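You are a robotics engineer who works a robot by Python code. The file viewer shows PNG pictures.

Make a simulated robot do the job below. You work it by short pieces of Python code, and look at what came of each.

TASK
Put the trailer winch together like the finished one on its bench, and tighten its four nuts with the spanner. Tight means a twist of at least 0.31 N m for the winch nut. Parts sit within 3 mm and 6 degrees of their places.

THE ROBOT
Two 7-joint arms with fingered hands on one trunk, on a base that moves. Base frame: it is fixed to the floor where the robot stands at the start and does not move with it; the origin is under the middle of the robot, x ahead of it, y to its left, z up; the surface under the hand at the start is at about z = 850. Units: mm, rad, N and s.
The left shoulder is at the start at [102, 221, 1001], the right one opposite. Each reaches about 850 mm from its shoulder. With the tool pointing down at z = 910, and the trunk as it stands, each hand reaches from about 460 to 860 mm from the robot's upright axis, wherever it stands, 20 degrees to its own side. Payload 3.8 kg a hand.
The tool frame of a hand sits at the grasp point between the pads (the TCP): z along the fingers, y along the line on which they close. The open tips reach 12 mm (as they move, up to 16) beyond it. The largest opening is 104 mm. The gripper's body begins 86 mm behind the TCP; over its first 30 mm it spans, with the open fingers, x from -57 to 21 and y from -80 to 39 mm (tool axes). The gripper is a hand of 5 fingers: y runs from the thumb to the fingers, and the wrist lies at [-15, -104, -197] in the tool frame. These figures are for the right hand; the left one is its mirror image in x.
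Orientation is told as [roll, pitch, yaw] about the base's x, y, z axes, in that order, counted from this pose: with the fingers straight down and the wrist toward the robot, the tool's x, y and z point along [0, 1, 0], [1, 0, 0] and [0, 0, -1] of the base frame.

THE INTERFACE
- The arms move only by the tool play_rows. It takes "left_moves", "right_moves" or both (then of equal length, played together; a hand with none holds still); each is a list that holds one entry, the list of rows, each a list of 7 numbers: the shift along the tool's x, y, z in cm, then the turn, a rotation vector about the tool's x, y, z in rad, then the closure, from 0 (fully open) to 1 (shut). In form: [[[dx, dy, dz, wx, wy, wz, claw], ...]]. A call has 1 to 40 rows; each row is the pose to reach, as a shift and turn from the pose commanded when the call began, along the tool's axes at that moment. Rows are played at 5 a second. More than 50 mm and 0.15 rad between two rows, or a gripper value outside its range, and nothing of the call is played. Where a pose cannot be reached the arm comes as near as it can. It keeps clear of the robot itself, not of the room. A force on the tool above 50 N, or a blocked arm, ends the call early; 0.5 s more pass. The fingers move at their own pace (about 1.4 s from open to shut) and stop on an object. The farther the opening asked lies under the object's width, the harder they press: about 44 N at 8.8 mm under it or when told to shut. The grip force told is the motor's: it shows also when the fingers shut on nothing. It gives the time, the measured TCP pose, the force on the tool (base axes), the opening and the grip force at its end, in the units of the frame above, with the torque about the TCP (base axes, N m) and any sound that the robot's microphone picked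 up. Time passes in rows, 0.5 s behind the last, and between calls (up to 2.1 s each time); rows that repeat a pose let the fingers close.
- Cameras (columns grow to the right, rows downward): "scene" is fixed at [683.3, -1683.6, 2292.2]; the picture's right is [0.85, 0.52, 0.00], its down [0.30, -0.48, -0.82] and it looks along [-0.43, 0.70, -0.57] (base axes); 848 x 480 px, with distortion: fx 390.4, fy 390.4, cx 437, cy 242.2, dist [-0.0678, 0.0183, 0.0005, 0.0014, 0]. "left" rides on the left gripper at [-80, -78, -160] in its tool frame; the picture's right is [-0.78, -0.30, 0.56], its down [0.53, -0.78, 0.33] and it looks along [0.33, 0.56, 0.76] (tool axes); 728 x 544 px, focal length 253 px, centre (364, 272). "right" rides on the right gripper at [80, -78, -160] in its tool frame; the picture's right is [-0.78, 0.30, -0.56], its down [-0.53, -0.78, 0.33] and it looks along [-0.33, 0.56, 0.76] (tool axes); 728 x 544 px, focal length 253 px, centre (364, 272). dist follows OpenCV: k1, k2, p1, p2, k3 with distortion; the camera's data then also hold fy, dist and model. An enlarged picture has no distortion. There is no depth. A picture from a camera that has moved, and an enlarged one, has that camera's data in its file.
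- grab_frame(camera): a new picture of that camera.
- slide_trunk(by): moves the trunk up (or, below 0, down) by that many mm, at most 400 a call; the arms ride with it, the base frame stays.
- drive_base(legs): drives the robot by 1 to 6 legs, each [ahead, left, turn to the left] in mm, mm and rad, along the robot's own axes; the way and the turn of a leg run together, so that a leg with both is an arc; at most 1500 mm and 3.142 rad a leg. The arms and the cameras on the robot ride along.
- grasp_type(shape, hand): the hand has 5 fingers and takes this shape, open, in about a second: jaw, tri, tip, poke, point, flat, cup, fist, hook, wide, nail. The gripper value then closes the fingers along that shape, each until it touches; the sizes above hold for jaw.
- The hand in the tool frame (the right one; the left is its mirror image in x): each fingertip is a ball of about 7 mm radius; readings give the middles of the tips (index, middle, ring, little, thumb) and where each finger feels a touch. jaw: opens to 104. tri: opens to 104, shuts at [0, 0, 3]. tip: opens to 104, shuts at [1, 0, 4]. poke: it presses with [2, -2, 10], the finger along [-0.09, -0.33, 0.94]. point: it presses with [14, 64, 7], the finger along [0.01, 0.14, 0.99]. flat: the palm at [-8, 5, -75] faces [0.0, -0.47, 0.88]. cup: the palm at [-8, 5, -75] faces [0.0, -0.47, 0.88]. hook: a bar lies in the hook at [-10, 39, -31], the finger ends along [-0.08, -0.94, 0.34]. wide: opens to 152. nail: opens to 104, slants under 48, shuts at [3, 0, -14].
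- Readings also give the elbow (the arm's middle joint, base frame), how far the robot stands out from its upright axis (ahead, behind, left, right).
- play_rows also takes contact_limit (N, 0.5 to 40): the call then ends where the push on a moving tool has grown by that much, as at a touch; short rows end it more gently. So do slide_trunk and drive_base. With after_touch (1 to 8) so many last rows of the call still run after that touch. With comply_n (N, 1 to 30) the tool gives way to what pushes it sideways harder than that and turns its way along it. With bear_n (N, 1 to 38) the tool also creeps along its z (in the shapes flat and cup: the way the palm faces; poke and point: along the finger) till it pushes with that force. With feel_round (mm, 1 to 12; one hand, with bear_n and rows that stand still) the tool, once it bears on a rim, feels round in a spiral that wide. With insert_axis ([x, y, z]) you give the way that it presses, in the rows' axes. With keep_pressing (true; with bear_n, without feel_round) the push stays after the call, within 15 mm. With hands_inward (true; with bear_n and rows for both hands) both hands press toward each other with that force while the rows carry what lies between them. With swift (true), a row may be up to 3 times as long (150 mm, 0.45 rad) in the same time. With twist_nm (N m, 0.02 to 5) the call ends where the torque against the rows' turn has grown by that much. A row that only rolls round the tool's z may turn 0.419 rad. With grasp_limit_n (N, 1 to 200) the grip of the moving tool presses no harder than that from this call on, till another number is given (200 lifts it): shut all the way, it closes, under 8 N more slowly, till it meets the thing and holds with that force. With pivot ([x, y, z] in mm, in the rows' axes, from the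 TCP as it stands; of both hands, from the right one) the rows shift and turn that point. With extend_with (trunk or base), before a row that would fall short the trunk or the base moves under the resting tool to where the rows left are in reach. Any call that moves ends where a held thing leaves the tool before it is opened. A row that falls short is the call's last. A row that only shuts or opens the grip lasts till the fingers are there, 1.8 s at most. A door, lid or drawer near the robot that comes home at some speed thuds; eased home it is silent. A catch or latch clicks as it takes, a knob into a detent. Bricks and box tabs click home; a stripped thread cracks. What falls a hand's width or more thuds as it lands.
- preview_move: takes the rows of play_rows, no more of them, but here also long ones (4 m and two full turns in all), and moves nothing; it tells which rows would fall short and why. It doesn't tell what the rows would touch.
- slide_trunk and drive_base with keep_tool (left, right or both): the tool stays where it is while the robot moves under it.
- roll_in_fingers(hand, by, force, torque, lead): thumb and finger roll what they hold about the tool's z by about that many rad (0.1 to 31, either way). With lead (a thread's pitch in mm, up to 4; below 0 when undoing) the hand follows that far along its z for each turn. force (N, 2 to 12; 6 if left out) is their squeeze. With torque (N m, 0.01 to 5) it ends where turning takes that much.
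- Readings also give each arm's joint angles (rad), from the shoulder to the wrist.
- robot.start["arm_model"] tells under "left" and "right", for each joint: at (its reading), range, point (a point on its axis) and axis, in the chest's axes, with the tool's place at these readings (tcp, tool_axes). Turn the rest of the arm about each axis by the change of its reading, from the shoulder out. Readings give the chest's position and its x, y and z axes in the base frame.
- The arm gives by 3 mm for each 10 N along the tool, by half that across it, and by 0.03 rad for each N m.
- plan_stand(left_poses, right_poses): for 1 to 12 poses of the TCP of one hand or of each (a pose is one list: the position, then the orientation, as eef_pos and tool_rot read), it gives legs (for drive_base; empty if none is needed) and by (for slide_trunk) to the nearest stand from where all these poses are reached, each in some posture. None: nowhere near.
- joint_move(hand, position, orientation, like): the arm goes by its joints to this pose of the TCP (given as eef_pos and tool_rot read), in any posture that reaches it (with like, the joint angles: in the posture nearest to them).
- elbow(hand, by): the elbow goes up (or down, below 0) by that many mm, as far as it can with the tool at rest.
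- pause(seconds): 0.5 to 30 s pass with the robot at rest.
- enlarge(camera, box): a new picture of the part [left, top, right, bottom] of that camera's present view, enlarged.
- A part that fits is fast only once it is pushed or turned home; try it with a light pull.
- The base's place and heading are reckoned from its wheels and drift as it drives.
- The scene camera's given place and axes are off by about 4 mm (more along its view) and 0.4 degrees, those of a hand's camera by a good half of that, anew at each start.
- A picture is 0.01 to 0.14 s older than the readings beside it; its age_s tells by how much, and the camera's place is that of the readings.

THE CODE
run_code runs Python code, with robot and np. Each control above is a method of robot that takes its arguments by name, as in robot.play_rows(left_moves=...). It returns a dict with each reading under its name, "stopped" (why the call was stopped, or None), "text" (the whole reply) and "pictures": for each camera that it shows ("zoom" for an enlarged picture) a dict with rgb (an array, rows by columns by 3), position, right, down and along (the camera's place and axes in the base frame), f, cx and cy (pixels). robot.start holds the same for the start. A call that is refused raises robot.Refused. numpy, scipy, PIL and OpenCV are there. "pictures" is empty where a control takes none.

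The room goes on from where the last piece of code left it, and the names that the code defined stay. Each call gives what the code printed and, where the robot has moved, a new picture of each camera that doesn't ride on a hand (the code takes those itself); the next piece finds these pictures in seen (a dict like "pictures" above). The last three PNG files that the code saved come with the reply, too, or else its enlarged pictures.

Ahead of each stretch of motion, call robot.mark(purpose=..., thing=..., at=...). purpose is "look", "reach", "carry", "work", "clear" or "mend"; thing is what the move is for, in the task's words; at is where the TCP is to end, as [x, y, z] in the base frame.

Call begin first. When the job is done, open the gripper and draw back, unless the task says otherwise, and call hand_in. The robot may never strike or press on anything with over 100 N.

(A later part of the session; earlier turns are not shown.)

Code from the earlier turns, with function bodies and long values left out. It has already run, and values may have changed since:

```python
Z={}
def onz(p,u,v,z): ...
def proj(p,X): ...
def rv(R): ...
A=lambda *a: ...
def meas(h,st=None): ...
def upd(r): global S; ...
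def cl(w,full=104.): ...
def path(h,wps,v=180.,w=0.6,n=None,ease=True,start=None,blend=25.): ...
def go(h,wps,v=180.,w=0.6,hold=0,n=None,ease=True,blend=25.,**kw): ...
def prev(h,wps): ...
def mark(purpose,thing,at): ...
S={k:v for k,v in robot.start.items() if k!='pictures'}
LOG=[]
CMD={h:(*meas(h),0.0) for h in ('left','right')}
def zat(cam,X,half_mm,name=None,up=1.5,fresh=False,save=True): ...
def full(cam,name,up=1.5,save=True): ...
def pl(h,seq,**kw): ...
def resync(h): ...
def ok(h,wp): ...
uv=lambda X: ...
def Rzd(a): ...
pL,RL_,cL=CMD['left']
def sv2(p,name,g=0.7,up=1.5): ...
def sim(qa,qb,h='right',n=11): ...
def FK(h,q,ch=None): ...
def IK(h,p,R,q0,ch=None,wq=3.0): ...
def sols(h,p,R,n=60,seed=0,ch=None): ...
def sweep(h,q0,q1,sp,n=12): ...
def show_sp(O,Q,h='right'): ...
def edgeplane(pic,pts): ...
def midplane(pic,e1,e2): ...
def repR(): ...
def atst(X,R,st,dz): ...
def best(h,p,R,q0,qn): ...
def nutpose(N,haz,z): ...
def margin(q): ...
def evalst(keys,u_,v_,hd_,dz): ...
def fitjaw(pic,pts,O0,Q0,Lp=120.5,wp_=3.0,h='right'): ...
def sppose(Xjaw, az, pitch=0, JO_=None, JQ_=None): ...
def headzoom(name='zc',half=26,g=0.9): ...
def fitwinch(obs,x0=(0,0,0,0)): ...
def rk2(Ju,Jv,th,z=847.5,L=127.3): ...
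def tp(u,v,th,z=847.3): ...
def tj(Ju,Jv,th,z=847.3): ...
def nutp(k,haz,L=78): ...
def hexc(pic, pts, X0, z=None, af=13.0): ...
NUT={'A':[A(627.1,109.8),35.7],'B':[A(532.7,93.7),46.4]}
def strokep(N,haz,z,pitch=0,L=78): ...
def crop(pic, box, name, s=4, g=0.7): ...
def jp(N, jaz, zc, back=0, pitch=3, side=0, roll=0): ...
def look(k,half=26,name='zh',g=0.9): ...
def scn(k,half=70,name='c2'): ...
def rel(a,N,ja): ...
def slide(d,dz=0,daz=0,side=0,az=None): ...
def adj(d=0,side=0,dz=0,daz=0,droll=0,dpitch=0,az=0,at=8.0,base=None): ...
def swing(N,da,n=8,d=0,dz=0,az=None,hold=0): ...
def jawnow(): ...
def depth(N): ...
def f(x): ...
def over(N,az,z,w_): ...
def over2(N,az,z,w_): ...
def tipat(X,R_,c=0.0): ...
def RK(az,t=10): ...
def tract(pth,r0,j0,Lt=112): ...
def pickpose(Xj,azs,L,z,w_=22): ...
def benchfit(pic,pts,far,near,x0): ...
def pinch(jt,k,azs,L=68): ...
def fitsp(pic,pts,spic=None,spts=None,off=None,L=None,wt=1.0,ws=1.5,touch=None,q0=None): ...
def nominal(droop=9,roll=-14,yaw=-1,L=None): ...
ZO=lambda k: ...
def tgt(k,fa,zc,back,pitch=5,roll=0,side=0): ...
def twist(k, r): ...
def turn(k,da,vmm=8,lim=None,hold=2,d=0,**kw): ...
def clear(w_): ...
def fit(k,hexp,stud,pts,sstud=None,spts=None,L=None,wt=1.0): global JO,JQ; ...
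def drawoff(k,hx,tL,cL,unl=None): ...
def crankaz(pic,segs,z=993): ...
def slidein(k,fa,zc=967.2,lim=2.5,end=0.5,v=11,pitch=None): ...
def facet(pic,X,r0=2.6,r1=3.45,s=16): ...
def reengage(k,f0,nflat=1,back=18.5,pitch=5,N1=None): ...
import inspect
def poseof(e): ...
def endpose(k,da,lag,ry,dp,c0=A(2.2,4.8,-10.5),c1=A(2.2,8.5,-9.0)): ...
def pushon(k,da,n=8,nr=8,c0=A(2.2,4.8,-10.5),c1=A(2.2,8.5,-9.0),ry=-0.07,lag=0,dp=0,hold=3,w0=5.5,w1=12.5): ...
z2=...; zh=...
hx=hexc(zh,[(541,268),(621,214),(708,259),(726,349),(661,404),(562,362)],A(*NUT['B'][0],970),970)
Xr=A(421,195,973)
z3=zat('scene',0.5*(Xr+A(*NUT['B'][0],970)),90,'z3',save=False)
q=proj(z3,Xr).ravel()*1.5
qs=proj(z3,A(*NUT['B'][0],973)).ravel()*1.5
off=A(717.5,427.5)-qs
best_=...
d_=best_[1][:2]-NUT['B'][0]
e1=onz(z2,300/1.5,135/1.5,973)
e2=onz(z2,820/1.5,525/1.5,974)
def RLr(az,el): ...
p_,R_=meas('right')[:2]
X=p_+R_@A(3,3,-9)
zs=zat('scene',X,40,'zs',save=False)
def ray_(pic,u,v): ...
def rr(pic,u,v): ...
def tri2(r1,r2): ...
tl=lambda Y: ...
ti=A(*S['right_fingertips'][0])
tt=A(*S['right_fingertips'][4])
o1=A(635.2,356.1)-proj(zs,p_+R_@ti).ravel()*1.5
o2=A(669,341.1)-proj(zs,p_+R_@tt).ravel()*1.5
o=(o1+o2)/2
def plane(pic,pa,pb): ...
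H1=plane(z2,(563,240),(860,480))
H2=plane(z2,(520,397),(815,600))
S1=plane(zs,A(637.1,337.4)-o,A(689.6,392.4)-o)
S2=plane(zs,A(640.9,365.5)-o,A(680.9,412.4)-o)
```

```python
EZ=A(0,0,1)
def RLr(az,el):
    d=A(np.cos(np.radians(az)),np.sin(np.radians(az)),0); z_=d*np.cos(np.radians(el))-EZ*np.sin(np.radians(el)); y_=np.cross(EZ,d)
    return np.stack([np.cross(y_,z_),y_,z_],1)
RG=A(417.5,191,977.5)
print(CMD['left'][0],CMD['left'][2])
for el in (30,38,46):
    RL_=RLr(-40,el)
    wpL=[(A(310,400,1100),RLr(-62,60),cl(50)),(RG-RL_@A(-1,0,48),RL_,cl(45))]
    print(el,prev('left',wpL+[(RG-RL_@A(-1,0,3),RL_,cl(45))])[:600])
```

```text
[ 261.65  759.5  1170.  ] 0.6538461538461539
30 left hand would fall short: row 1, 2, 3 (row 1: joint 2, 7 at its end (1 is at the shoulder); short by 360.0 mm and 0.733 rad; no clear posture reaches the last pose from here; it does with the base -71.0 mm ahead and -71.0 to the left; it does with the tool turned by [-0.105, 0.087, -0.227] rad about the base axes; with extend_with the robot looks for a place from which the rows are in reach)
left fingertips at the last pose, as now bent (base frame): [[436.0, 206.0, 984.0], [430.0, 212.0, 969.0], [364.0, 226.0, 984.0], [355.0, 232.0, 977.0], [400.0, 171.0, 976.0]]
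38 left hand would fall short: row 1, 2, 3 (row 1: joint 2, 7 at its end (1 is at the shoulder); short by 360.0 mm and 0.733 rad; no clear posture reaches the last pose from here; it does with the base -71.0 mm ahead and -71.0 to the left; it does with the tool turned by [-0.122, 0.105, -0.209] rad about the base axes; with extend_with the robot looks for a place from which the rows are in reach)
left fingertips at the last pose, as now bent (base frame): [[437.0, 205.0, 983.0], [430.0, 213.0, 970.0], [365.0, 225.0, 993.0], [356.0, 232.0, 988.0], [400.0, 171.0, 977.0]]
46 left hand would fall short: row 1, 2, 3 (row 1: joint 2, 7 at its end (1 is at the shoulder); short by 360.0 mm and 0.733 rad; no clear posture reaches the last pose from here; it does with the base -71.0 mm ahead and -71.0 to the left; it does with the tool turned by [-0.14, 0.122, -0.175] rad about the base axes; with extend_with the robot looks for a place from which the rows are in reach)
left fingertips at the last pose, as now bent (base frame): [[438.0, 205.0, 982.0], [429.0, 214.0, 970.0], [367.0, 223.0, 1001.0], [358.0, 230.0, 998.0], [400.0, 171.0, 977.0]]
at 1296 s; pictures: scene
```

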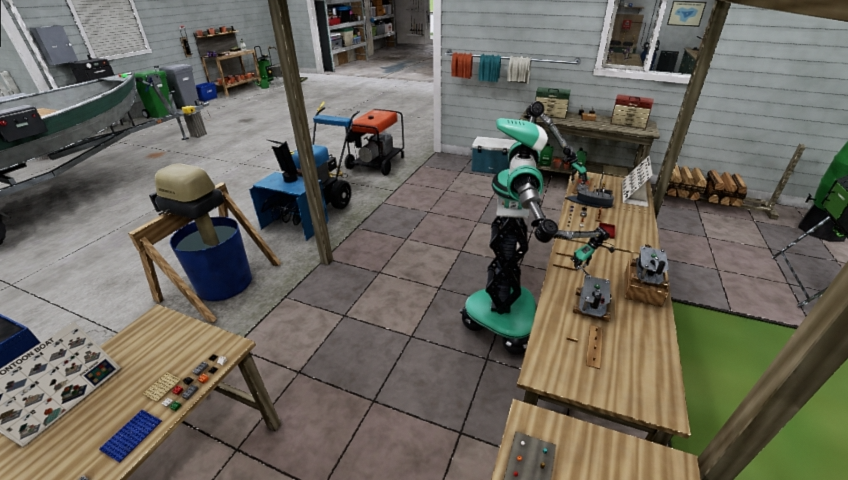

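```python
qL=A(*S['left_joint angles'])
for az in (-40,-50,-60,-70):
  for el in (25,40,55):
    RL_=RLr(az,el); pf=RG-RL_@A(-1,0,3)
    t=prev('left',[(pf,RL_,cl(45))]).split('\n')[0]
    so=sols('left',pf,RL_,n=40)
    print(az,el,t[t.find(';',t.find('short by')):][:150] if 'short' in t else t, len(so))
print(so[:3] if len(so) else so)
```

```text
-40 25 ; no clear posture reaches the last pose from here; it does with the base -71.0 mm ahead and -71.0 to the left; it does with the tool turned by [-0.08 18
-40 40 ; no clear posture reaches the last pose from here; it does with the base -71.0 mm ahead and -71.0 to the left; it does with the tool turned by [-0.12 19
-40 55 ; no clear posture reaches the last pose from here; it does with the base -71.0 mm ahead and -71.0 to the left; it does with the tool turned by [-0.33 0
-50 25 ; no clear posture reaches the last pose from here; it does with the base -71.0 mm ahead and -71.0 to the left; it does with the tool turned by [-0.07 22
-50 40 ; no clear posture reaches the last pose from here; it does with the base -71.0 mm ahead and -71.0 to the left; it does with the tool turned by [-0.10 19
-50 55 ; no clear posture reaches the last pose from here; it does with the base -71.0 mm ahead and -71.0 to the left; it does with the tool turned by [-0.14 18
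-60 25 ; another posture of the arm reaches the last pose; with extend_with the robot looks for a place from which the rows are in reach) 23
-60 40 ; another posture of the arm reaches the last pose; with extend_with the robot looks for a place from which the rows are in reach) 20
-60 55 ; the last pose is in reach with the trunk moved by -100.0 mm; with extend_with the robot looks for a place from which the rows are in reach) 24
-70 25 ; another posture of the arm reaches the last pose; with extend_with the robot looks for a place from which the rows are in reach) 21
-70 40 ; another posture of the arm reaches the last pose; with extend_with the robot looks for a place from which the rows are in reach) 21
-70 55 ; another posture of the arm reaches the last pose; with extend_with the robot looks for a place from which the rows are in reach) 25
[array([ 1.115, -0.282, -1.884,  1.369, -2.862,  1.05 , -0.839]), array([ 0.34 , -0.298, -1.215,  1.369,  2.861,  1.049, -1.608]), array([ 0.278, -0.322, -1.162,  1.369, -0.326, -1.031,  1.47 ])]
at 1296 s; pictures: scene
```

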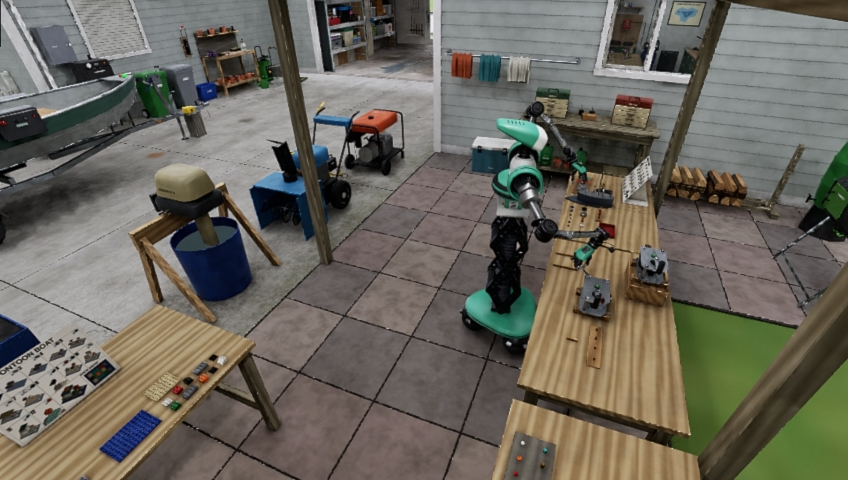

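```python
RL_=RLr(-64,32); pf=RG-RL_@A(-1,0,3); ppre=RG-RL_@A(-1,0,58)
so=sols('left',ppre,RL_,n=150)
so=sorted(so,key=lambda q:np.abs(q-qL).sum())
print(np.round([j for j in robot.start['arm_model']['left']['range']],2).tolist())
for q in so[:14]:
    r_=FK('left',q); print(q.round(2),round(float(np.abs(q-qL).max()),2),len(r_))
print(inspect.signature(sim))
try: print(sim(qL,so[0],'left'))
except Exception as ex: print(ex)
```

```text
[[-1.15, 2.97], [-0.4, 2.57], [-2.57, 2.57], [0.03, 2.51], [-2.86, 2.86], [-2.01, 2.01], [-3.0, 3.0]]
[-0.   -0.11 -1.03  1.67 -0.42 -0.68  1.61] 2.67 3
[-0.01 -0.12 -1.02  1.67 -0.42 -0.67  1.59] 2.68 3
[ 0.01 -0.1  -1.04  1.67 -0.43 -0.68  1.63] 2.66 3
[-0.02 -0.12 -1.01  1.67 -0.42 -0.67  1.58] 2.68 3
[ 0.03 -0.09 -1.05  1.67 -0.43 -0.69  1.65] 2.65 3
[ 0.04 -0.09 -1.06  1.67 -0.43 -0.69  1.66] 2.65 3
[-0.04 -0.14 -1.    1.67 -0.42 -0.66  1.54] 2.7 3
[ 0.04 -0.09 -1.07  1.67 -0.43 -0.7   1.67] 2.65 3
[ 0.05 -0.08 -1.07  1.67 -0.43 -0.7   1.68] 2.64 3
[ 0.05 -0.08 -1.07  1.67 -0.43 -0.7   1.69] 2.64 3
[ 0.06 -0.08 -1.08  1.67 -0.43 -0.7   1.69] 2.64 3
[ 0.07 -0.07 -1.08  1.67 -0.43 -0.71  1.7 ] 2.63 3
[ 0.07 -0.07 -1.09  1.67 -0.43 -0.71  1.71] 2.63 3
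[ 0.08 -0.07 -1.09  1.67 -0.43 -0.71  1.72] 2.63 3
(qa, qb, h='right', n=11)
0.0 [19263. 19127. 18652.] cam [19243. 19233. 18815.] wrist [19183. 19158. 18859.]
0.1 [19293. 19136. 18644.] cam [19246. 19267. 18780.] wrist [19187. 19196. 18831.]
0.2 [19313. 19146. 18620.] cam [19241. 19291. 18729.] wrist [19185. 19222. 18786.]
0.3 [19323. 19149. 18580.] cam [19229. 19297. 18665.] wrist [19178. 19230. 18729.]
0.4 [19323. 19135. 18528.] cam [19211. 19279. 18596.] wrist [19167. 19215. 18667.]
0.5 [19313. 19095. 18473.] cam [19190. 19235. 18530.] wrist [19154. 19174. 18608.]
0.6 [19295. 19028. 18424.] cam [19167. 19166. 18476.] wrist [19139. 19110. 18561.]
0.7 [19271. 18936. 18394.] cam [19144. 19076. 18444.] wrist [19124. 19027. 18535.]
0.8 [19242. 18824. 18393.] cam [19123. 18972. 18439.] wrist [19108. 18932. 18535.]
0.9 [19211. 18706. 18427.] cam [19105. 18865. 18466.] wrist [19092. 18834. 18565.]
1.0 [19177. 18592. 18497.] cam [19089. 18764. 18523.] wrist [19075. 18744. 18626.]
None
at 1296 s; pictures: none, as the robot has not moved
```

```python
r_=FK('left',qL); print(np.shape(r_[2]), np.round(r_[2]))
print(np.round(FK('right',A(*S['right_joint angles']))[2]))
qT=A(0.1,-0.06,-1.1,1.67,-0.43,-0.72,1.74); qT=IK('left',ppre,RL_,qT)[0]; print(qT)
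for t in np.linspace(0,1,11):
    p1,R1,pts=FK('left',qL+(qT-qL)*t); ln=CMD['left'][0]+(ppre-CMD['left'][0])*np.clip((p1-CMD['left'][0])@(ppre-CMD['left'][0])/np.sum((ppre-CMD['left'][0])**2),0,1)
    print(round(t,1),p1.round(),'uv',np.round(uv(p1)),'off line',round(float(np.linalg.norm(p1-ln))),'elbow',np.round(pts[3]),'wrist',np.round(pts[5]))
for nm,da in (('grasp',0),('+7',-7),('-5',5)):
    N3=A(*NUT['B'][0],0); p1=N3+Rzd(da)@(pf-N3); q,e1,e2=IK('left',p1,Rzd(da)@RL_,qT); print(nm,q.round(2),round(e1,2), prev('left',[(p1,Rzd(da)@RL_,0.8)]).split('\n')[0][-170:])
```

```text
(7, 3) [[ -45.  528. 1352.]
 [ -71.  592. 1352.]
 [ -83.  639. 1425.]
 [ -87.  763. 1590.]
 [   1.  783. 1528.]
 [ 156.  778. 1368.]
 [ 189.  777. 1324.]]
[[  68.  245. 1352.]
 [  93.  181. 1352.]
 [ 146.  121. 1315.]
 [ 289.    2. 1226.]
 [ 379.   58. 1200.]
 [ 532.  218. 1172.]
 [ 512.  196. 1125.]]
[ 0.093 -0.059 -1.107  1.674 -0.431 -0.717  1.742]
0.0 [ 261.  758. 1171.] uv [388. 701.] off line 2 elbow [ -87.  763. 1590.] wrist [ 156.  778. 1368.]
0.1 [ 286.  780. 1168.] uv [417. 718.] off line 31 elbow [-116.  815. 1538.] wrist [ 145.  817. 1338.]
0.2 [ 303.  800. 1149.] uv [438. 735.] off line 62 elbow [-139.  851. 1472.] wrist [ 136.  842. 1291.]
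0.3 [ 316.  810. 1112.] uv [452. 743.] off line 94 elbow [-153.  870. 1397.] wrist [ 131.  849. 1231.]
0.4 [ 327.  799. 1061.] uv [461. 730.] off line 133 elbow [-156.  871. 1319.] wrist [ 132.  832. 1165.]
0.5 [ 340.  761. 1005.] uv [467. 691.] off line 171 elbow [-150.  853. 1243.] wrist [ 141.  790. 1103.]
0.6 [356. 694. 955.] uv [471. 622.] off line 195 elbow [-134.  818. 1175.] wrist [ 157.  725. 1053.]
0.7 [373. 599. 923.] uv [471. 526.] off line 196 elbow [-111.  768. 1120.] wrist [ 178.  641. 1024.]
0.8 [388. 485. 918.] uv [467. 410.] off line 165 elbow [ -82.  706. 1082.] wrist [ 199.  545. 1020.]
0.9 [397. 359. 946.] uv [454. 285.] off line 99 elbow [ -50.  637. 1063.] wrist [ 216.  444. 1045.]
1.0 [ 396.  236. 1007.] uv [431. 163.] off line 0 elbow [ -19.  566. 1064.] wrist [ 225.  347. 1099.]
grasp [ 0.11 -0.22 -1.1   1.41 -0.56 -0.61  1.83] 0.02 oulder); short by 596.0 mm and 1.065 rad; another posture of the arm reaches the last pose; with extend_with the robot looks for a place from which the rows are in reach)
+7 [ 0.26 -0.13 -1.14  1.4  -0.26 -0.56  1.7 ] 0.02 houlder); short by 587.0 mm and 1.03 rad; another posture of the arm reaches the last pose; with extend_with the robot looks for a place from which the rows are in reach)
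-5 [ 0.05 -0.26 -1.13  1.38 -0.76 -0.67  1.99] 0.04 oulder); short by 614.0 mm and 1.134 rad; another posture of the arm reaches the last pose; with extend_with the robot looks for a place from which the rows are in reach)
at 1296 s; pictures: scene
```

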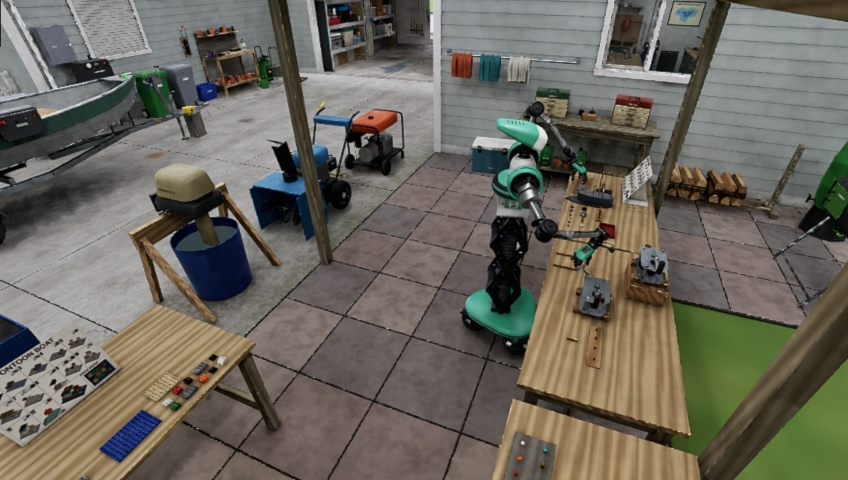

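```python
p0,R0,c0=CMD['right']; tg=A(np.cos(np.radians(48)),np.sin(np.radians(48)),0)
for d in (4,8,12,16):
    q,e1,e2=IK('right',p0+d*tg,R0,A(*S['right_joint angles']))
    print(d,q.round(2),round(e1,1),round(e2,3),prev('right',[(p0+d*tg*t,R0,c0) for t in (0.33,0.66,1)]).split('\n')[0][:150])
print(R0.T@tg)
for e in LOG[-14:]: print(e['time'],e['left_eef_pos'],e['chest position'])
for pp in (A(365,290,1050),A(375,275,1035),A(350,310,1070)):
    qT=IK('left',pp,RL_,A(0.1,-0.06,-1.1,1.67,-0.43,-0.72,1.74))[0]
    zz=[FK('left',qL+(qT-qL)*t)[0] for t in np.linspace(0,1,21)]; print(pp,qT.round(2),min(z_[2] for z_ in zz))
```

```text
4 [ 0.66  1.02 -0.89  1.57  1.13 -2.01  2.96] 0.0 0.0 every row is in reach
8 [ 0.68  1.01 -0.91  1.56  1.13 -2.01  2.96] 0.0 0.0 every row is in reach
12 [ 0.7   1.   -0.92  1.55  1.13 -2.01  2.96] 0.0 0.0 every row is in reach
16 [ 0.72  0.99 -0.93  1.53  1.13 -2.01  2.96] 0.0 0.0 every row is in reach
[ 0.124 -0.99   0.069]
1259.7 [261.9, 759.6, 1170.1] [-23.5, 372.9, 1352.0]
1262.0 [261.9, 759.3, 1170.2] [-23.6, 372.6, 1352.0]
1266.5 [261.6, 757.4, 1171.3] [-25.4, 373.2, 1349.5]
1269.5 [261.6, 756.9, 1171.5] [-25.2, 372.5, 1349.4]
1271.9 [262.0, 757.6, 1171.1] [-24.2, 372.7, 1350.7]
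1273.4 [262.1, 757.8, 1171.0] [-24.2, 372.9, 1350.7]
1277.0 [261.4, 759.9, 1170.7] [-24.0, 372.8, 1350.7]
1279.0 [261.8, 759.6, 1170.7] [-23.6, 372.3, 1350.0]
1281.5 [261.3, 759.9, 1170.7] [-24.1, 372.6, 1350.0]
1283.3 [261.2, 760.2, 1170.7] [-24.5, 374.3, 1350.6]
1287.0 [261.4, 759.9, 1170.8] [-24.2, 374.0, 1350.5]
1289.6 [261.2, 759.7, 1170.8] [-24.5, 373.8, 1350.5]
1294.0 [261.7, 758.1, 1169.8] [-25.6, 371.9, 1350.5]
1296.3 [261.6, 757.9, 1169.9] [-25.5, 372.0, 1351.7]
[ 365.  290. 1050.] [ 0.08  0.13 -1.08  1.99 -0.3  -0.85  1.67] 977.9330420302472
[ 375.  275. 1035.] [ 0.08  0.08 -1.09  1.9  -0.34 -0.8   1.69] 959.1518153965665
[ 350.  310. 1070.] [ 0.07  0.2  -1.07  2.11 -0.26 -0.91  1.64] 1002.3916472926643
at 1296 s; pictures: scene
```

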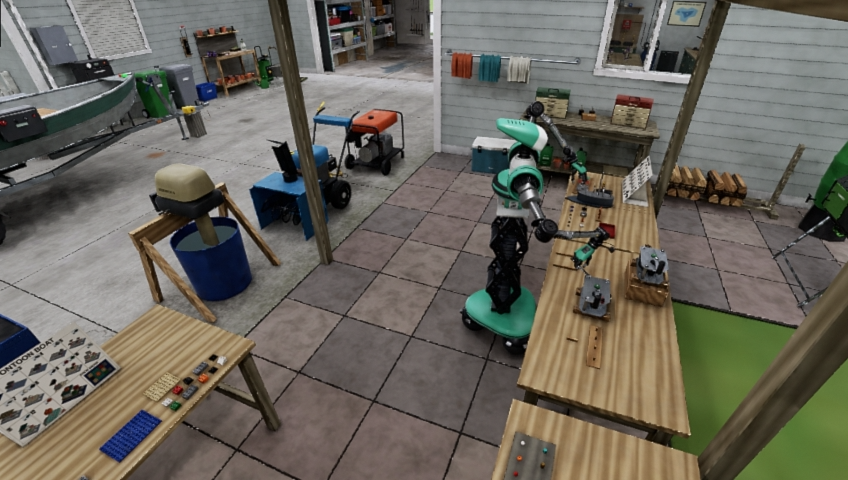

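```python
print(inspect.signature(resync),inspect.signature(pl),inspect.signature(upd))
p0,R0,c0=CMD['right']; pm0=meas('right')[0]
mark('work','nut',p0+8*tg)
try:
    r=pl('right',[(p0,R0,c0)]*6,bear_n=5.7,insert_axis=[float(x) for x in R0.T@tg],keep_pressing=True)
    twist('B',r); repR(); print('moved',(meas('right')[0]-pm0).round(1),(CMD['right'][0]-p0).round(1)); print(r['text'][:300]); print(r['text'][-400:])
except robot.Refused as ex: print('refused',ex)
```

```text
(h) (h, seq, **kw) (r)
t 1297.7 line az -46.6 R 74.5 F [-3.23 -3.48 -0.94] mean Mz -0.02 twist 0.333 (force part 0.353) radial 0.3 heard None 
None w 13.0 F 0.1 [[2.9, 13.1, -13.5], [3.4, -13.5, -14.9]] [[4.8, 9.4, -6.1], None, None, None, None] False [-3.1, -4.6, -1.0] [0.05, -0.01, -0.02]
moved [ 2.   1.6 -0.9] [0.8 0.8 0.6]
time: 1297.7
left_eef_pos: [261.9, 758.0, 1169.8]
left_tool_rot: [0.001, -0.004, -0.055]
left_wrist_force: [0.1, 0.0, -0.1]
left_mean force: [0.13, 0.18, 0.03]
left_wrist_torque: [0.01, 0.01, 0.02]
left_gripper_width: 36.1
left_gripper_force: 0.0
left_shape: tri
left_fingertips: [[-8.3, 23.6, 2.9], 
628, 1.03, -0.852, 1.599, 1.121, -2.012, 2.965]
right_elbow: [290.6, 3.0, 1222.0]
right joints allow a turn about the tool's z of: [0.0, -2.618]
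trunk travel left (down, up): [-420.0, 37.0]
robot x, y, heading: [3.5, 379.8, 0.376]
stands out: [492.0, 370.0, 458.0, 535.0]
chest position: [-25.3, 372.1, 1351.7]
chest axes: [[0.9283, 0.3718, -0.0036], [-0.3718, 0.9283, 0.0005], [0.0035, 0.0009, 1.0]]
at 1298 s; pictures: scene
```

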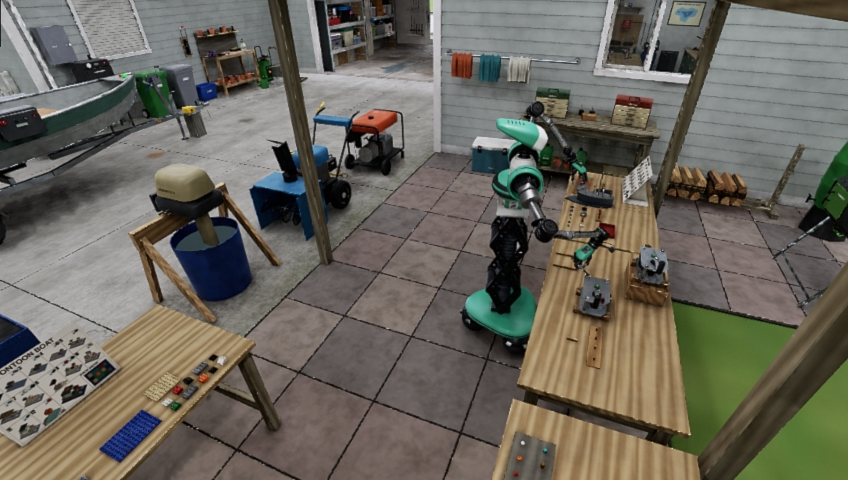

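```python
print([l for l in r['text'].split('\n') if 'press' in l.lower() or 'push' in l.lower() or 'bear' in l.lower()], [k for k in r if k not in LOG[-3]])
from scipy.spatial.transform import Rotation as Ro_
RB0=np.array([[0,1,0],[1,0,0],[0,0,-1.]]).T
def torpy(R): return Ro_.from_matrix(R@RB0.T).as_euler('xyz')
print(torpy(meas('right')[1]),S['right_tool_rot'])
qL=A(*S['left_joint angles'])
for pp,az,el in ((A(350,330,1090),-64,32),(A(360,330,1070),-70,42),(A(370,320,1070),-70,50),(A(380,330,1060),-75,50),(A(385,300,1060),-70,50),(A(385,320,1080),-70,40)):
    R1=RLr(az,el); qT=IK('left',pp,R1,A(0.1,0.1,-1.1,1.9,-0.3,-0.8,1.7))[0]
    zz=[FK('left',qL+(qT-qL)*t)[0] for t in np.linspace(0,1,21)]; a=CMD['left'][0]; u_=(pp-a)/np.linalg.norm(pp-a)
    print(pp,az,el,qT.round(2),'dip',round(pp[2]-min(z_[2] for z_ in zz)),'off',round(max(np.linalg.norm(np.cross(z_-a,u_)) for z_ in zz)))
```

```text
['right_still pressing with: 5.7'] ['right_still pressing with', 'pictures']
[-0.082  0.083 -2.19 ] [-0.082, 0.083, -2.19]
[ 350.  330. 1090.] -64 32 [ 0.11  0.25 -1.05  2.19 -0.19 -0.96  1.64] dip 61 off 119
[ 360.  330. 1070.] -70 42 [ 0.25  0.23 -1.07  2.12 -0.02 -1.08  1.49] dip 49 off 131
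[ 370.  320. 1070.] -70 50 [ 0.3   0.11 -1.08  2.06 -0.05 -1.26  1.4 ] dip 57 off 149
[ 380.  330. 1060.] -75 50 [ 0.38  0.17 -1.07  2.02  0.11 -1.17  1.35] dip 45 off 148
[ 385.  300. 1060.] -70 50 [ 0.32  0.04 -1.1   1.95 -0.08 -1.22  1.41] dip 64 off 164
[ 385.  320. 1080.] -70 40 [ 0.3   0.17 -1.05  2.04  0.02 -1.05  1.49] dip 54 off 140
at 1298 s; pictures: none, as the robot has not moved
```

```python
pp=A(368,335,1062); R1=RLr(-72,42); qT=IK('left',pp,R1,A(0.25,0.2,-1.1,2.1,0,-1.08,1.5))[0]
zz=[FK('left',qL+(qT-qL)*t)[0] for t in np.linspace(0,1,21)]; print(qT.round(2),min(z_[2] for z_ in zz))
mark('mend','spanner',pp)
try:
    r=robot.joint_move(hand='left',position=[float(x) for x in pp],orientation=[float(x) for x in torpy(R1)],like=[float(x) for x in qT]); upd(r); resync('left')
    print(r['time'],r['stopped'],r['left_eef_pos'],r['left_joint angles'],r.get('right_still pressing with')); twist('B',r); repR()
    r=robot.grasp_type(shape='tip',hand='left'); upd(r)
    print(r['time'],r['left_fingertips'],r['left_gripper_width'],r.get('right_still pressing with')); twist('B',r); repR()
    fl=full('left','fl')
except robot.Refused as ex: print('refused',ex)
```

```text
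[ 0.29  0.25 -1.06  2.09  0.05 -1.03  1.46] 1018.5406491576434
refused it found no way there; nothing moved
at 1298 s; pictures: scene
```

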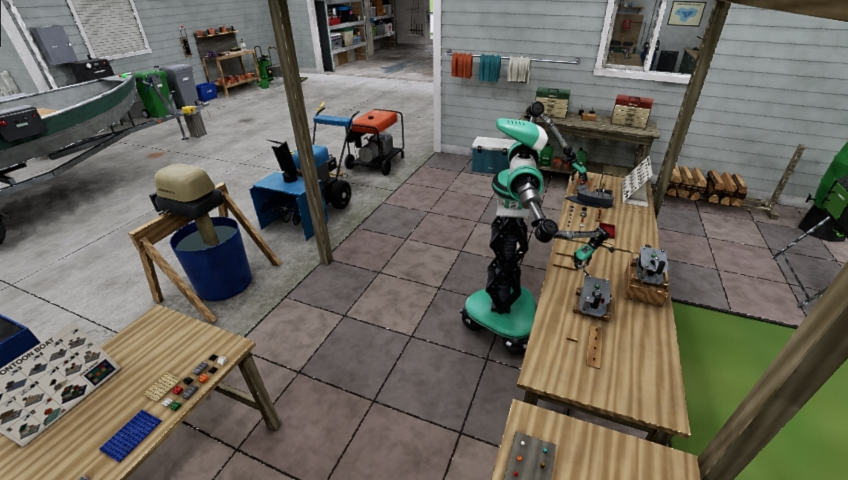

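```python
def jrows(qa,qb,n=24,c=cl(45)):
    out=[]; pa,Ra,_=FK('left',qa); p0,R0,_=CMD['left']
    for t in np.arange(1,n+1)/n:
        p1,R1,_=FK('left',qa+(qb-qa)*t); out.append((p1+(p0-pa)*(1-t),R1,c))
    return out
rows_=jrows(qL,qT)
print(prev('left',rows_)[:700])
for pp2,az,el in ((A(330,480,1080),-72,42),(A(330,600,1100),-72,50),(A(368,335,1062),-72,42),(A(368,400,1080),-80,45)):
    print(pp2,prev('left',[(pp2,RLr(az,el),cl(45))]).split('\n')[0][:330])
```

```text
every row is in reach
left fingertips at the last pose, as now bent (base frame): [[393.0, 334.0, 1066.0], [391.0, 345.0, 1053.0], [343.0, 387.0, 1080.0], [339.0, 398.0, 1076.0], [344.0, 325.0, 1060.0]]
[ 330.  480. 1080.] left hand would fall short: row 1 (row 1: joint 1, 7 at its end (1 is at the shoulder); short by 11.0 mm and 0.035 rad; another posture of the arm reaches the last pose; with extend_with the robot looks for a place from which the rows are in reach)
[ 330.  600. 1100.] every row is in reach
[ 368.  335. 1062.] left hand would fall short: row 1 (row 1: joint 2, 7 at its end (1 is at the shoulder); short by 430.0 mm and 0.855 rad; another posture of the arm reaches the last pose; with extend_with the robot looks for a place from which the rows are in reach)
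[ 368.  400. 1080.] left hand would fall short: row 1 (row 1: joint 2, 7 at its end (1 is at the shoulder); short by 351.0 mm and 0.733 rad; another posture of the arm reaches the last pose; with extend_with the robot looks for a place from which the rows are in reach)
at 1298 s; pictures: scene
```

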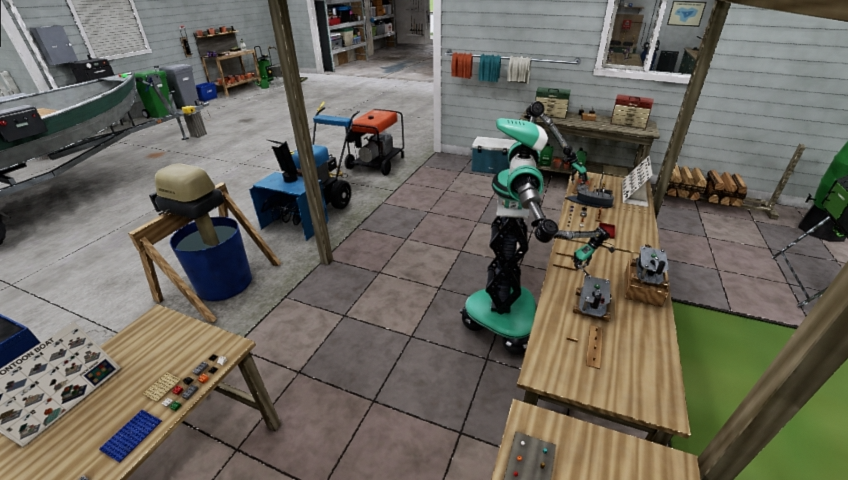

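```python
N3=A(*NUT['B'][0],0)
RGx=N3+Rzd(-9)@(RG-N3); RL_=RLr(-68,34); ppre=RGx-RL_@A(-1,0,75)
qT=IK('left',ppre,RL_,qT)[0]; print(RGx.round(),ppre.round(),qT.round(2))
def jrows(qa,qb,n=24,c=cl(45),zmin=None):
    out=[]; pa,Ra,_=FK('left',qa); p0,R0,_=CMD['left']
    ts=np.arange(1,n+1)/n; ts=0.55*ts+0.45*(1-np.cos(np.pi*ts))/2
    for t in ts:
        p1,R1,_=FK('left',qa+(qb-qa)*t); p1=p1+(p0-pa)*(1-t)+A(0,0,zmin*np.sin(np.pi*t**2.2)); out.append((p1,R1,c))
    return out
rows_=jrows(qL,qT,n=22,zmin=65)
print([ (w_[0].round().astype(int).tolist()) for w_ in rows_])
st_=[CMD['left']]+rows_; print(max(np.linalg.norm(a[0]-b[0]) for a,b in zip(st_,st_[1:])),max(np.linalg.norm(rv(a[1].T@b[1])) for a,b in zip(st_,st_[1:])))
fin=[(RGx-RL_@A(-1,0,d),RL_,cl(45)) for d in (50,25,3)]
back=[(N3+Rzd(a)@(fin[-1][0]-N3),Rzd(a*0.3)@RL_,cl(45)) for a in (4,8,12)]
print(prev('left',rows_+fin+back)[:500])
```

```text
[434. 208. 978.] [ 411.  266. 1019.] [ 0.21  0.02 -1.08  1.73 -0.18 -0.75  1.61]
[[270, 765, 1172], [279, 771, 1173], [288, 779, 1174], [296, 788, 1172], [305, 797, 1169], [313, 805, 1162], [320, 811, 1151], [328, 812, 1137], [336, 808, 1119], [345, 796, 1099], [355, 775, 1079], [366, 744, 1059], [377, 704, 1042], [388, 657, 1028], [399, 604, 1018], [407, 548, 1011], [413, 492, 1008], [417, 437, 1006], [418, 386, 1007], [417, 340, 1010], [414, 300, 1014], [411, 266, 1019]]
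56.92645547485451 0.10006103322854923
every row is in reach
left fingertips at the last pose, as now bent (base frame): [[436.0, 190.0, 983.0], [433.0, 199.0, 969.0], [378.0, 238.0, 988.0], [373.0, 247.0, 982.0], [388.0, 174.0, 976.0]]
at 1298 s; pictures: scene
```

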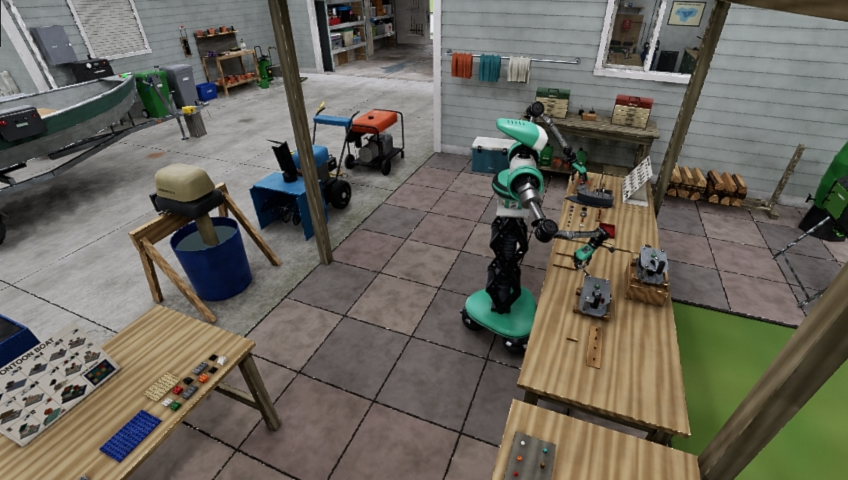

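```python
rows_=jrows(qL,qT,n=27,zmin=75)
st_=[CMD['left']]+rows_; print(max(np.linalg.norm(a[0]-b[0]) for a,b in zip(st_,st_[1:])))
mark('mend','spanner',rows_[-1][0])
if ok('left',rows_):
    r=robot.grasp_type(shape='tip',hand='left'); upd(r)
    print(r['time'],r['left_fingertips'],r['left_gripper_width'],r.get('right_still pressing with')); twist('B',r); repR()
    if r['right_touch'] and r['right_touch'][0]:
        r=pl('left',rows_); print(r['time'],r['stopped'],r['left_eef_pos'],r['left_joint angles'],r['left_fingertips'],r.get('right_still pressing with')); twist('B',r); repR()
        fl=full('left','fl'); zl=zat('left',RGx,45,'zl',save=False); sv2(zl,'zl',g=0.8)
```

```text
46.65465934506341
1298.7 [[-0.7, 58.3, 3.3], [9.6, -3.8, -45.0], [24.9, -7.1, -55.0], [35.4, -7.8, -60.8], [0.8, -57.4, 2.2]] 102.7 5.7
t 1298.7 line az -46.8 R 74.7 F [-3.5 -3.5 -1. ] single Mz -0.05 twist 0.319 (force part 0.369) radial 0.2 heard None 
None w 12.5 F 0.2 [[2.9, 13.1, -13.5], [3.4, -13.5, -14.9]] [[6.9, 9.0, -7.8], None, None, None, None] False [-3.5, -3.5, -1.0] [0.04, 0.01, -0.05]
1305.2 None [409.5, 267.0, 1017.1] [0.342, 0.089, -1.203, 1.742, -0.202, -0.782, 1.796] [[-0.3, 29.5, 3.8], [9.7, -2.1, -46.9], [24.9, -7.1, -55.0], [35.4, -7.8, -60.8], [0.1, -31.0, 3.2]] 5.7
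t 1305.2 line az -48.6 R 75.5 F [-3.8 -3.2 -1.3] single Mz -0.05 twist 0.325 (force part 0.375) radial -0.1 heard None 
None w 12.5 F 0.1 [[2.9, 13.1, -13.5], [3.4, -13.5, -14.9]] [[6.4, 7.8, -6.6], None, None, None, None] False [-3.8, -3.2, -1.3] [0.01, -0.01, -0.05]
at 1305 s; pictures: scene, fl.png, zl.png
```

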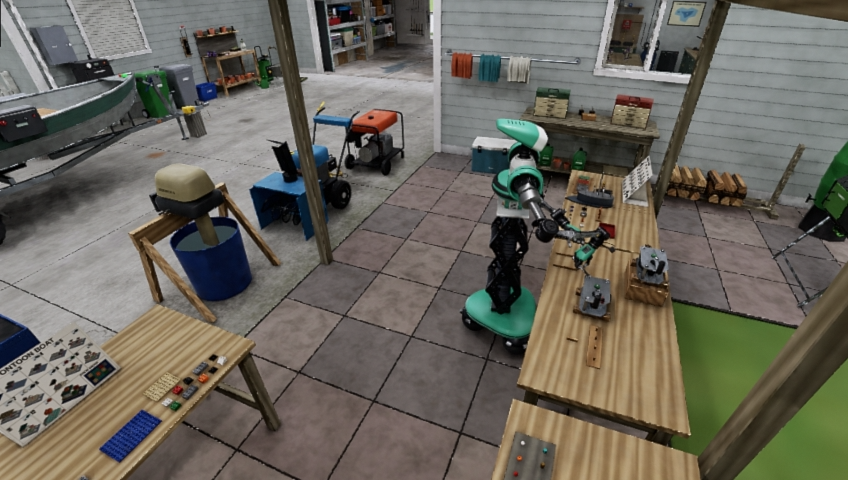

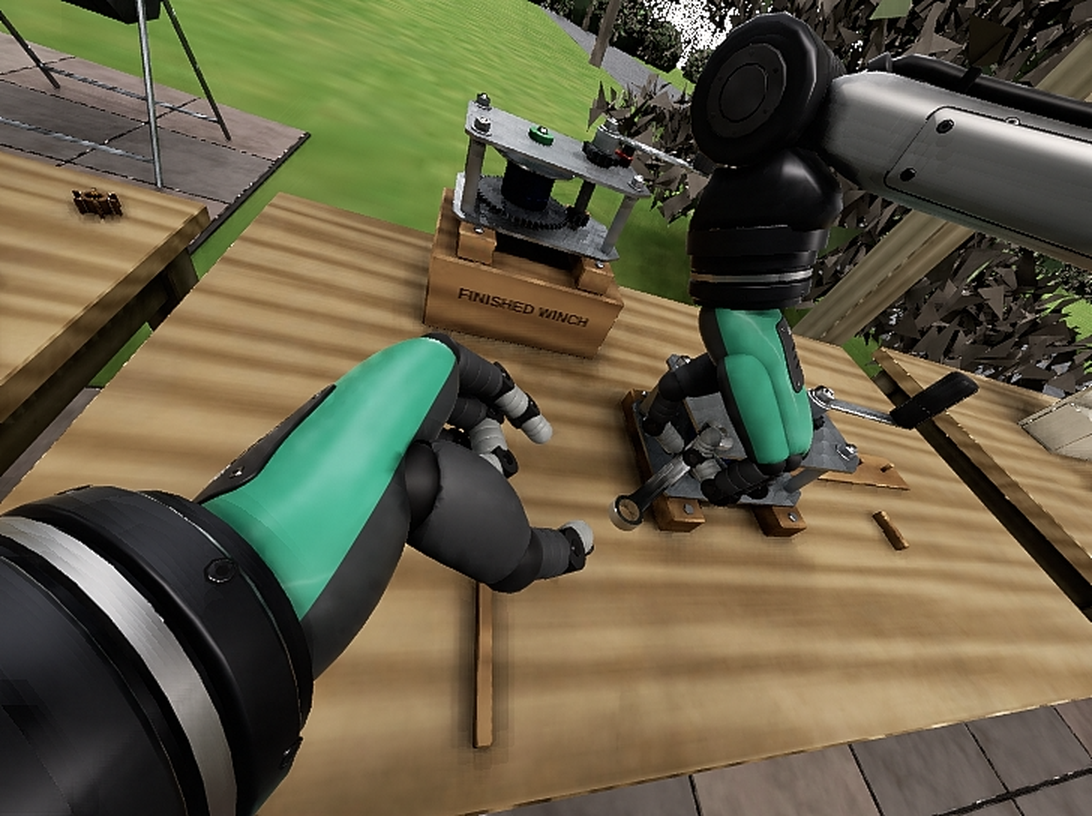

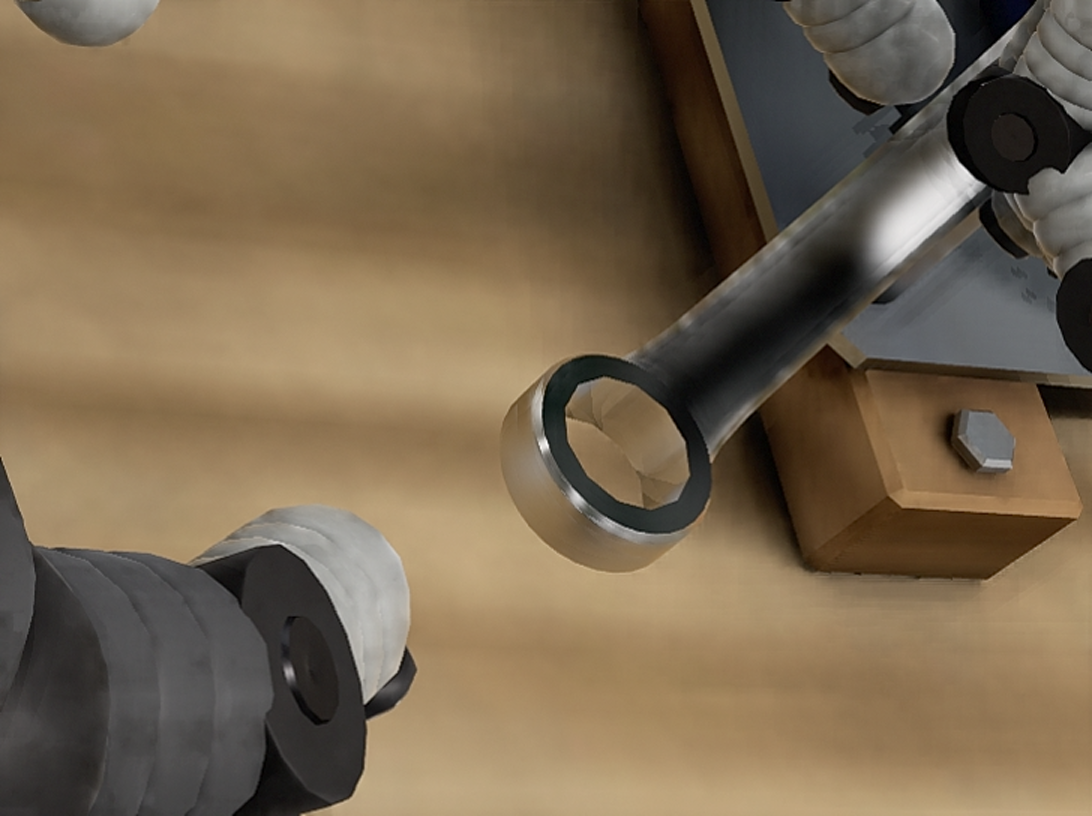

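```python
Xr=A(425,200,980)
z3=zat('scene',0.5*(Xr+A(*NUT['B'][0],970)),90,'z3',save=False); q=proj(z3,Xr).ravel()*1.5+A(16.5,-8); print(q, proj(z3,A(*NUT['B'][0],973)).ravel()*1.5)
crop(z3,(int(q[0]-70),int(q[1]-60),int(q[0]+70),int(q[1]+50)),'c1',s=8,g=0.7)
r1=rr(zl,627,445)
for zz in (970,975,980,985):
    X_=onz(zl,627/1.5,445/1.5,zz); print(X_.round(1),np.linalg.norm(X_-A(*NUT['B'][0],970)).round(1),(proj(z3,X_).ravel()*1.5+A(16.5,-8)).round(1))
zb=zat('left',A(*NUT['B'][0],970),45,'zb',save=False); sv2(zb,'zb',g=0.8); print(proj(zb,A(*NUT['B'][0],973)).ravel()*1.5)
zh=look('B',20)
```

```text
[580.417 279.697] [692.087 443.472]
[430.6 195.5 970. ] 143.6 [584.2 298.7]
[427.5 198.5 975. ] 148.0 [582.1 288.4]
[424.3 201.5 980. ] 152.6 [580.  278.2]
[421.2 204.5 985. ] 157.3 [577.9 267.9]
[565.577 375.186]
{'tL': (338, 480), 'cL': (481, 611), 'cR': (615, 483), 'tR': (479, 352), 'cRb': (615, 492), 'tRb': (483, 364)}
at 1305 s; pictures: c1.png, zb.png, zh.png
```

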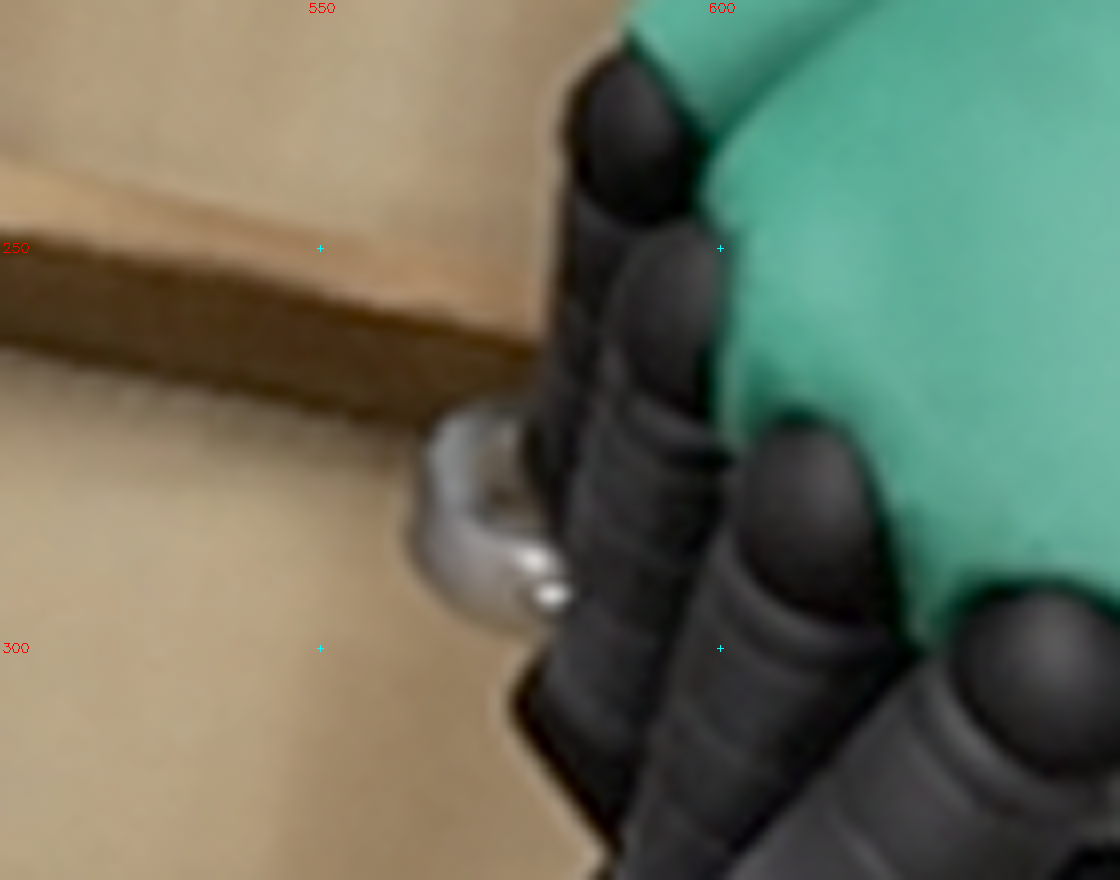

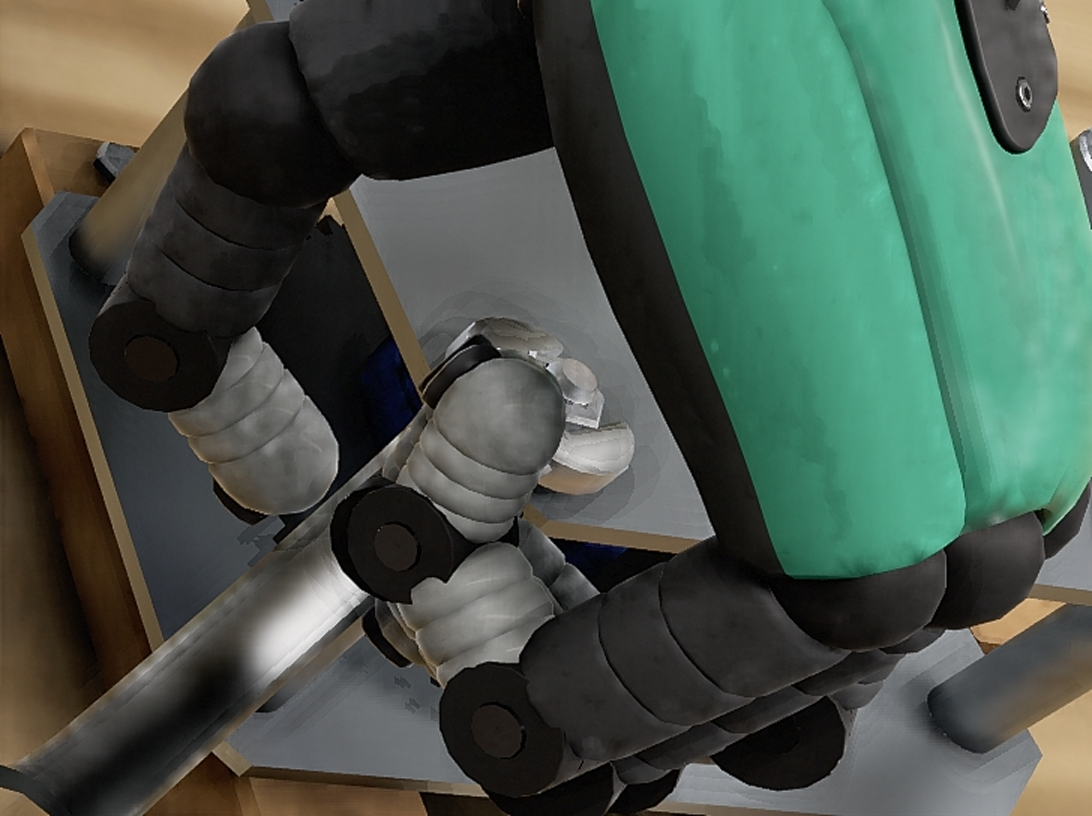

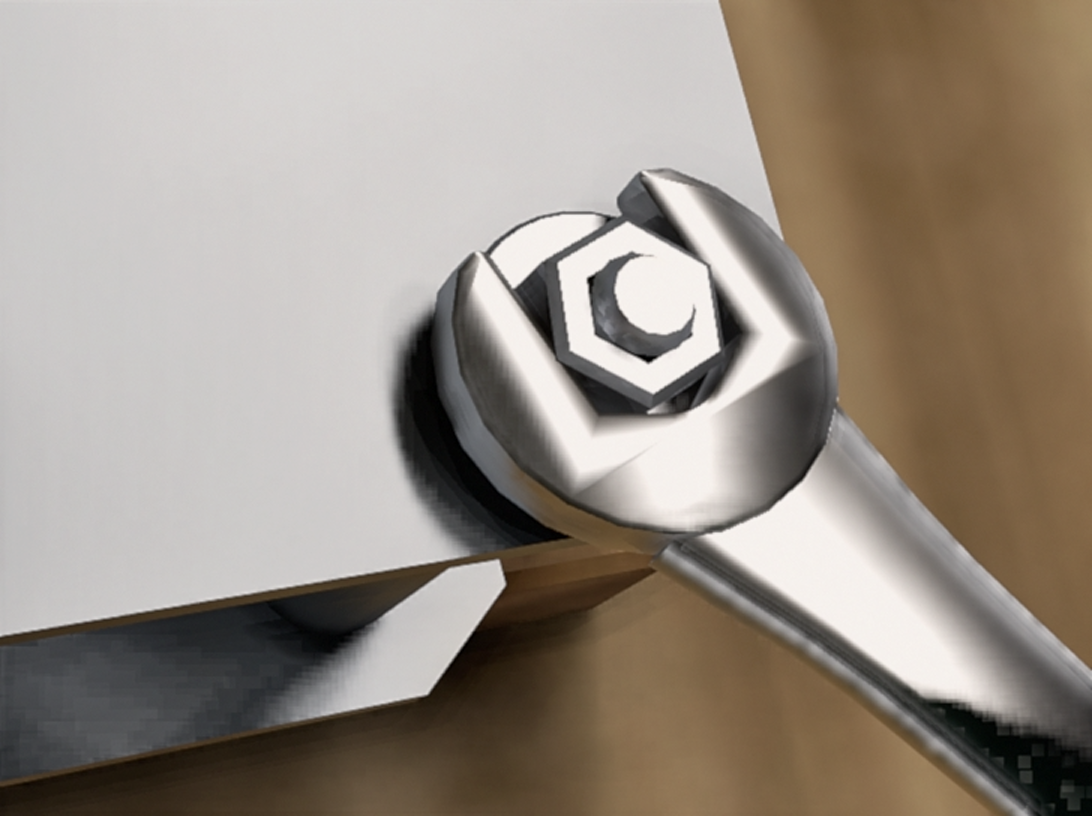

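```python
hx=hexc(zh,[(546,262),(627,214),(712,266),(724,357),(652,407),(557,360)],A(*NUT['B'][0],970),970); print(hx)
RG=A(424.8,201,975.3); RL_=RLr(-73,34); pg=RG-RL_@A(0,-0.7,3.5)
N3=A(*NUT['B'][0],0); az0=np.degrees(np.arctan2(*(RG-N3)[1::-1])); print(az0)
def arcL(p,R,a,d=0,c=1.0,dz=0):
    u_=(p-N3)*A(1,1,0); u_/=np.linalg.norm(u_); return (N3+Rzd(a)@(p+d*u_-N3)+A(0,0,dz),Rzd(a)@R,c)
app=path('left',[(pg-RL_@A(0,0,28),RL_,cl(40)),(pg,RL_,cl(34))],v=70,w=0.4,blend=8) if False else None
wp=[(pg-RL_@A(0,0,28),RL_,cl(40)),(pg,RL_,cl(34))]
tst=wp+[arcL(pg,RL_,a) for a in (-8,-16,-10)]+[arcL(pg,RL_,a,14) for a in (-10,0,10,15)]
print(prev('left',tst)[:400])
mark('mend','spanner',pg)
if ok('left',wp):
    r=go('left',wp,v=75,w=0.4,blend=10); print(r['time'],r['stopped'],r['left_eef_pos'],(CMD['left'][0]-meas('left')[0]).round(1),r['left_fingertips'],r.get('left_touch'),r.get('right_still pressing with')); twist('B',r); repR()
    zl0=zl; zl=zat('left',RG,35,'zl',save=False); sv2(zl,'zl',g=0.8)
    pL,RLm=meas('left')[:2]; print([(proj(zl,pL+RLm@A(*S['left_fingertips'][i])).ravel()*1.5).round() for i in (0,4)],(proj(zl,RG+A(0,0,4)).ravel()*1.5).round())
```

```text
(array([532.15 ,  95.616, 970.   ]), np.float64(32.843245396609376), np.float64(3.5))
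135.15313710303263
every row is in reach
left fingertips at the last pose, as now bent (base frame): [[415.0, 192.0, 975.0], [362.0, 215.0, 996.0], [350.0, 226.0, 987.0], [343.0, 235.0, 981.0], [362.0, 161.0, 975.0]]
1307.7 None [424.8, 203.3, 976.4] [-0.2  0.7  0.9] [[-0.2, 23.4, 4.0], [8.4, -3.6, -47.2], [24.0, -6.6, -56.0], [35.4, -7.8, -60.8], [-0.4, -24.7, 2.4]] None 5.7
t 1307.7 line az -49.0 R 75.5 F [-2.2 -2.8 -0.7] single Mz -0.06 twist 0.204 (force part 0.264) radial 0.7 heard None 
None w 13.1 F 0.1 [[2.9, 13.7, -14.1], [3.4, -13.5, -14.9]] [[7.1, 10.5, -7.2], None, None, None, None] False [-2.2, -2.8, -0.7] [0.02, -0.05, -0.06]
[array([488., 138.]), array([656., 629.])] [578. 341.]
at 1308 s; pictures: scene, zl.png
```

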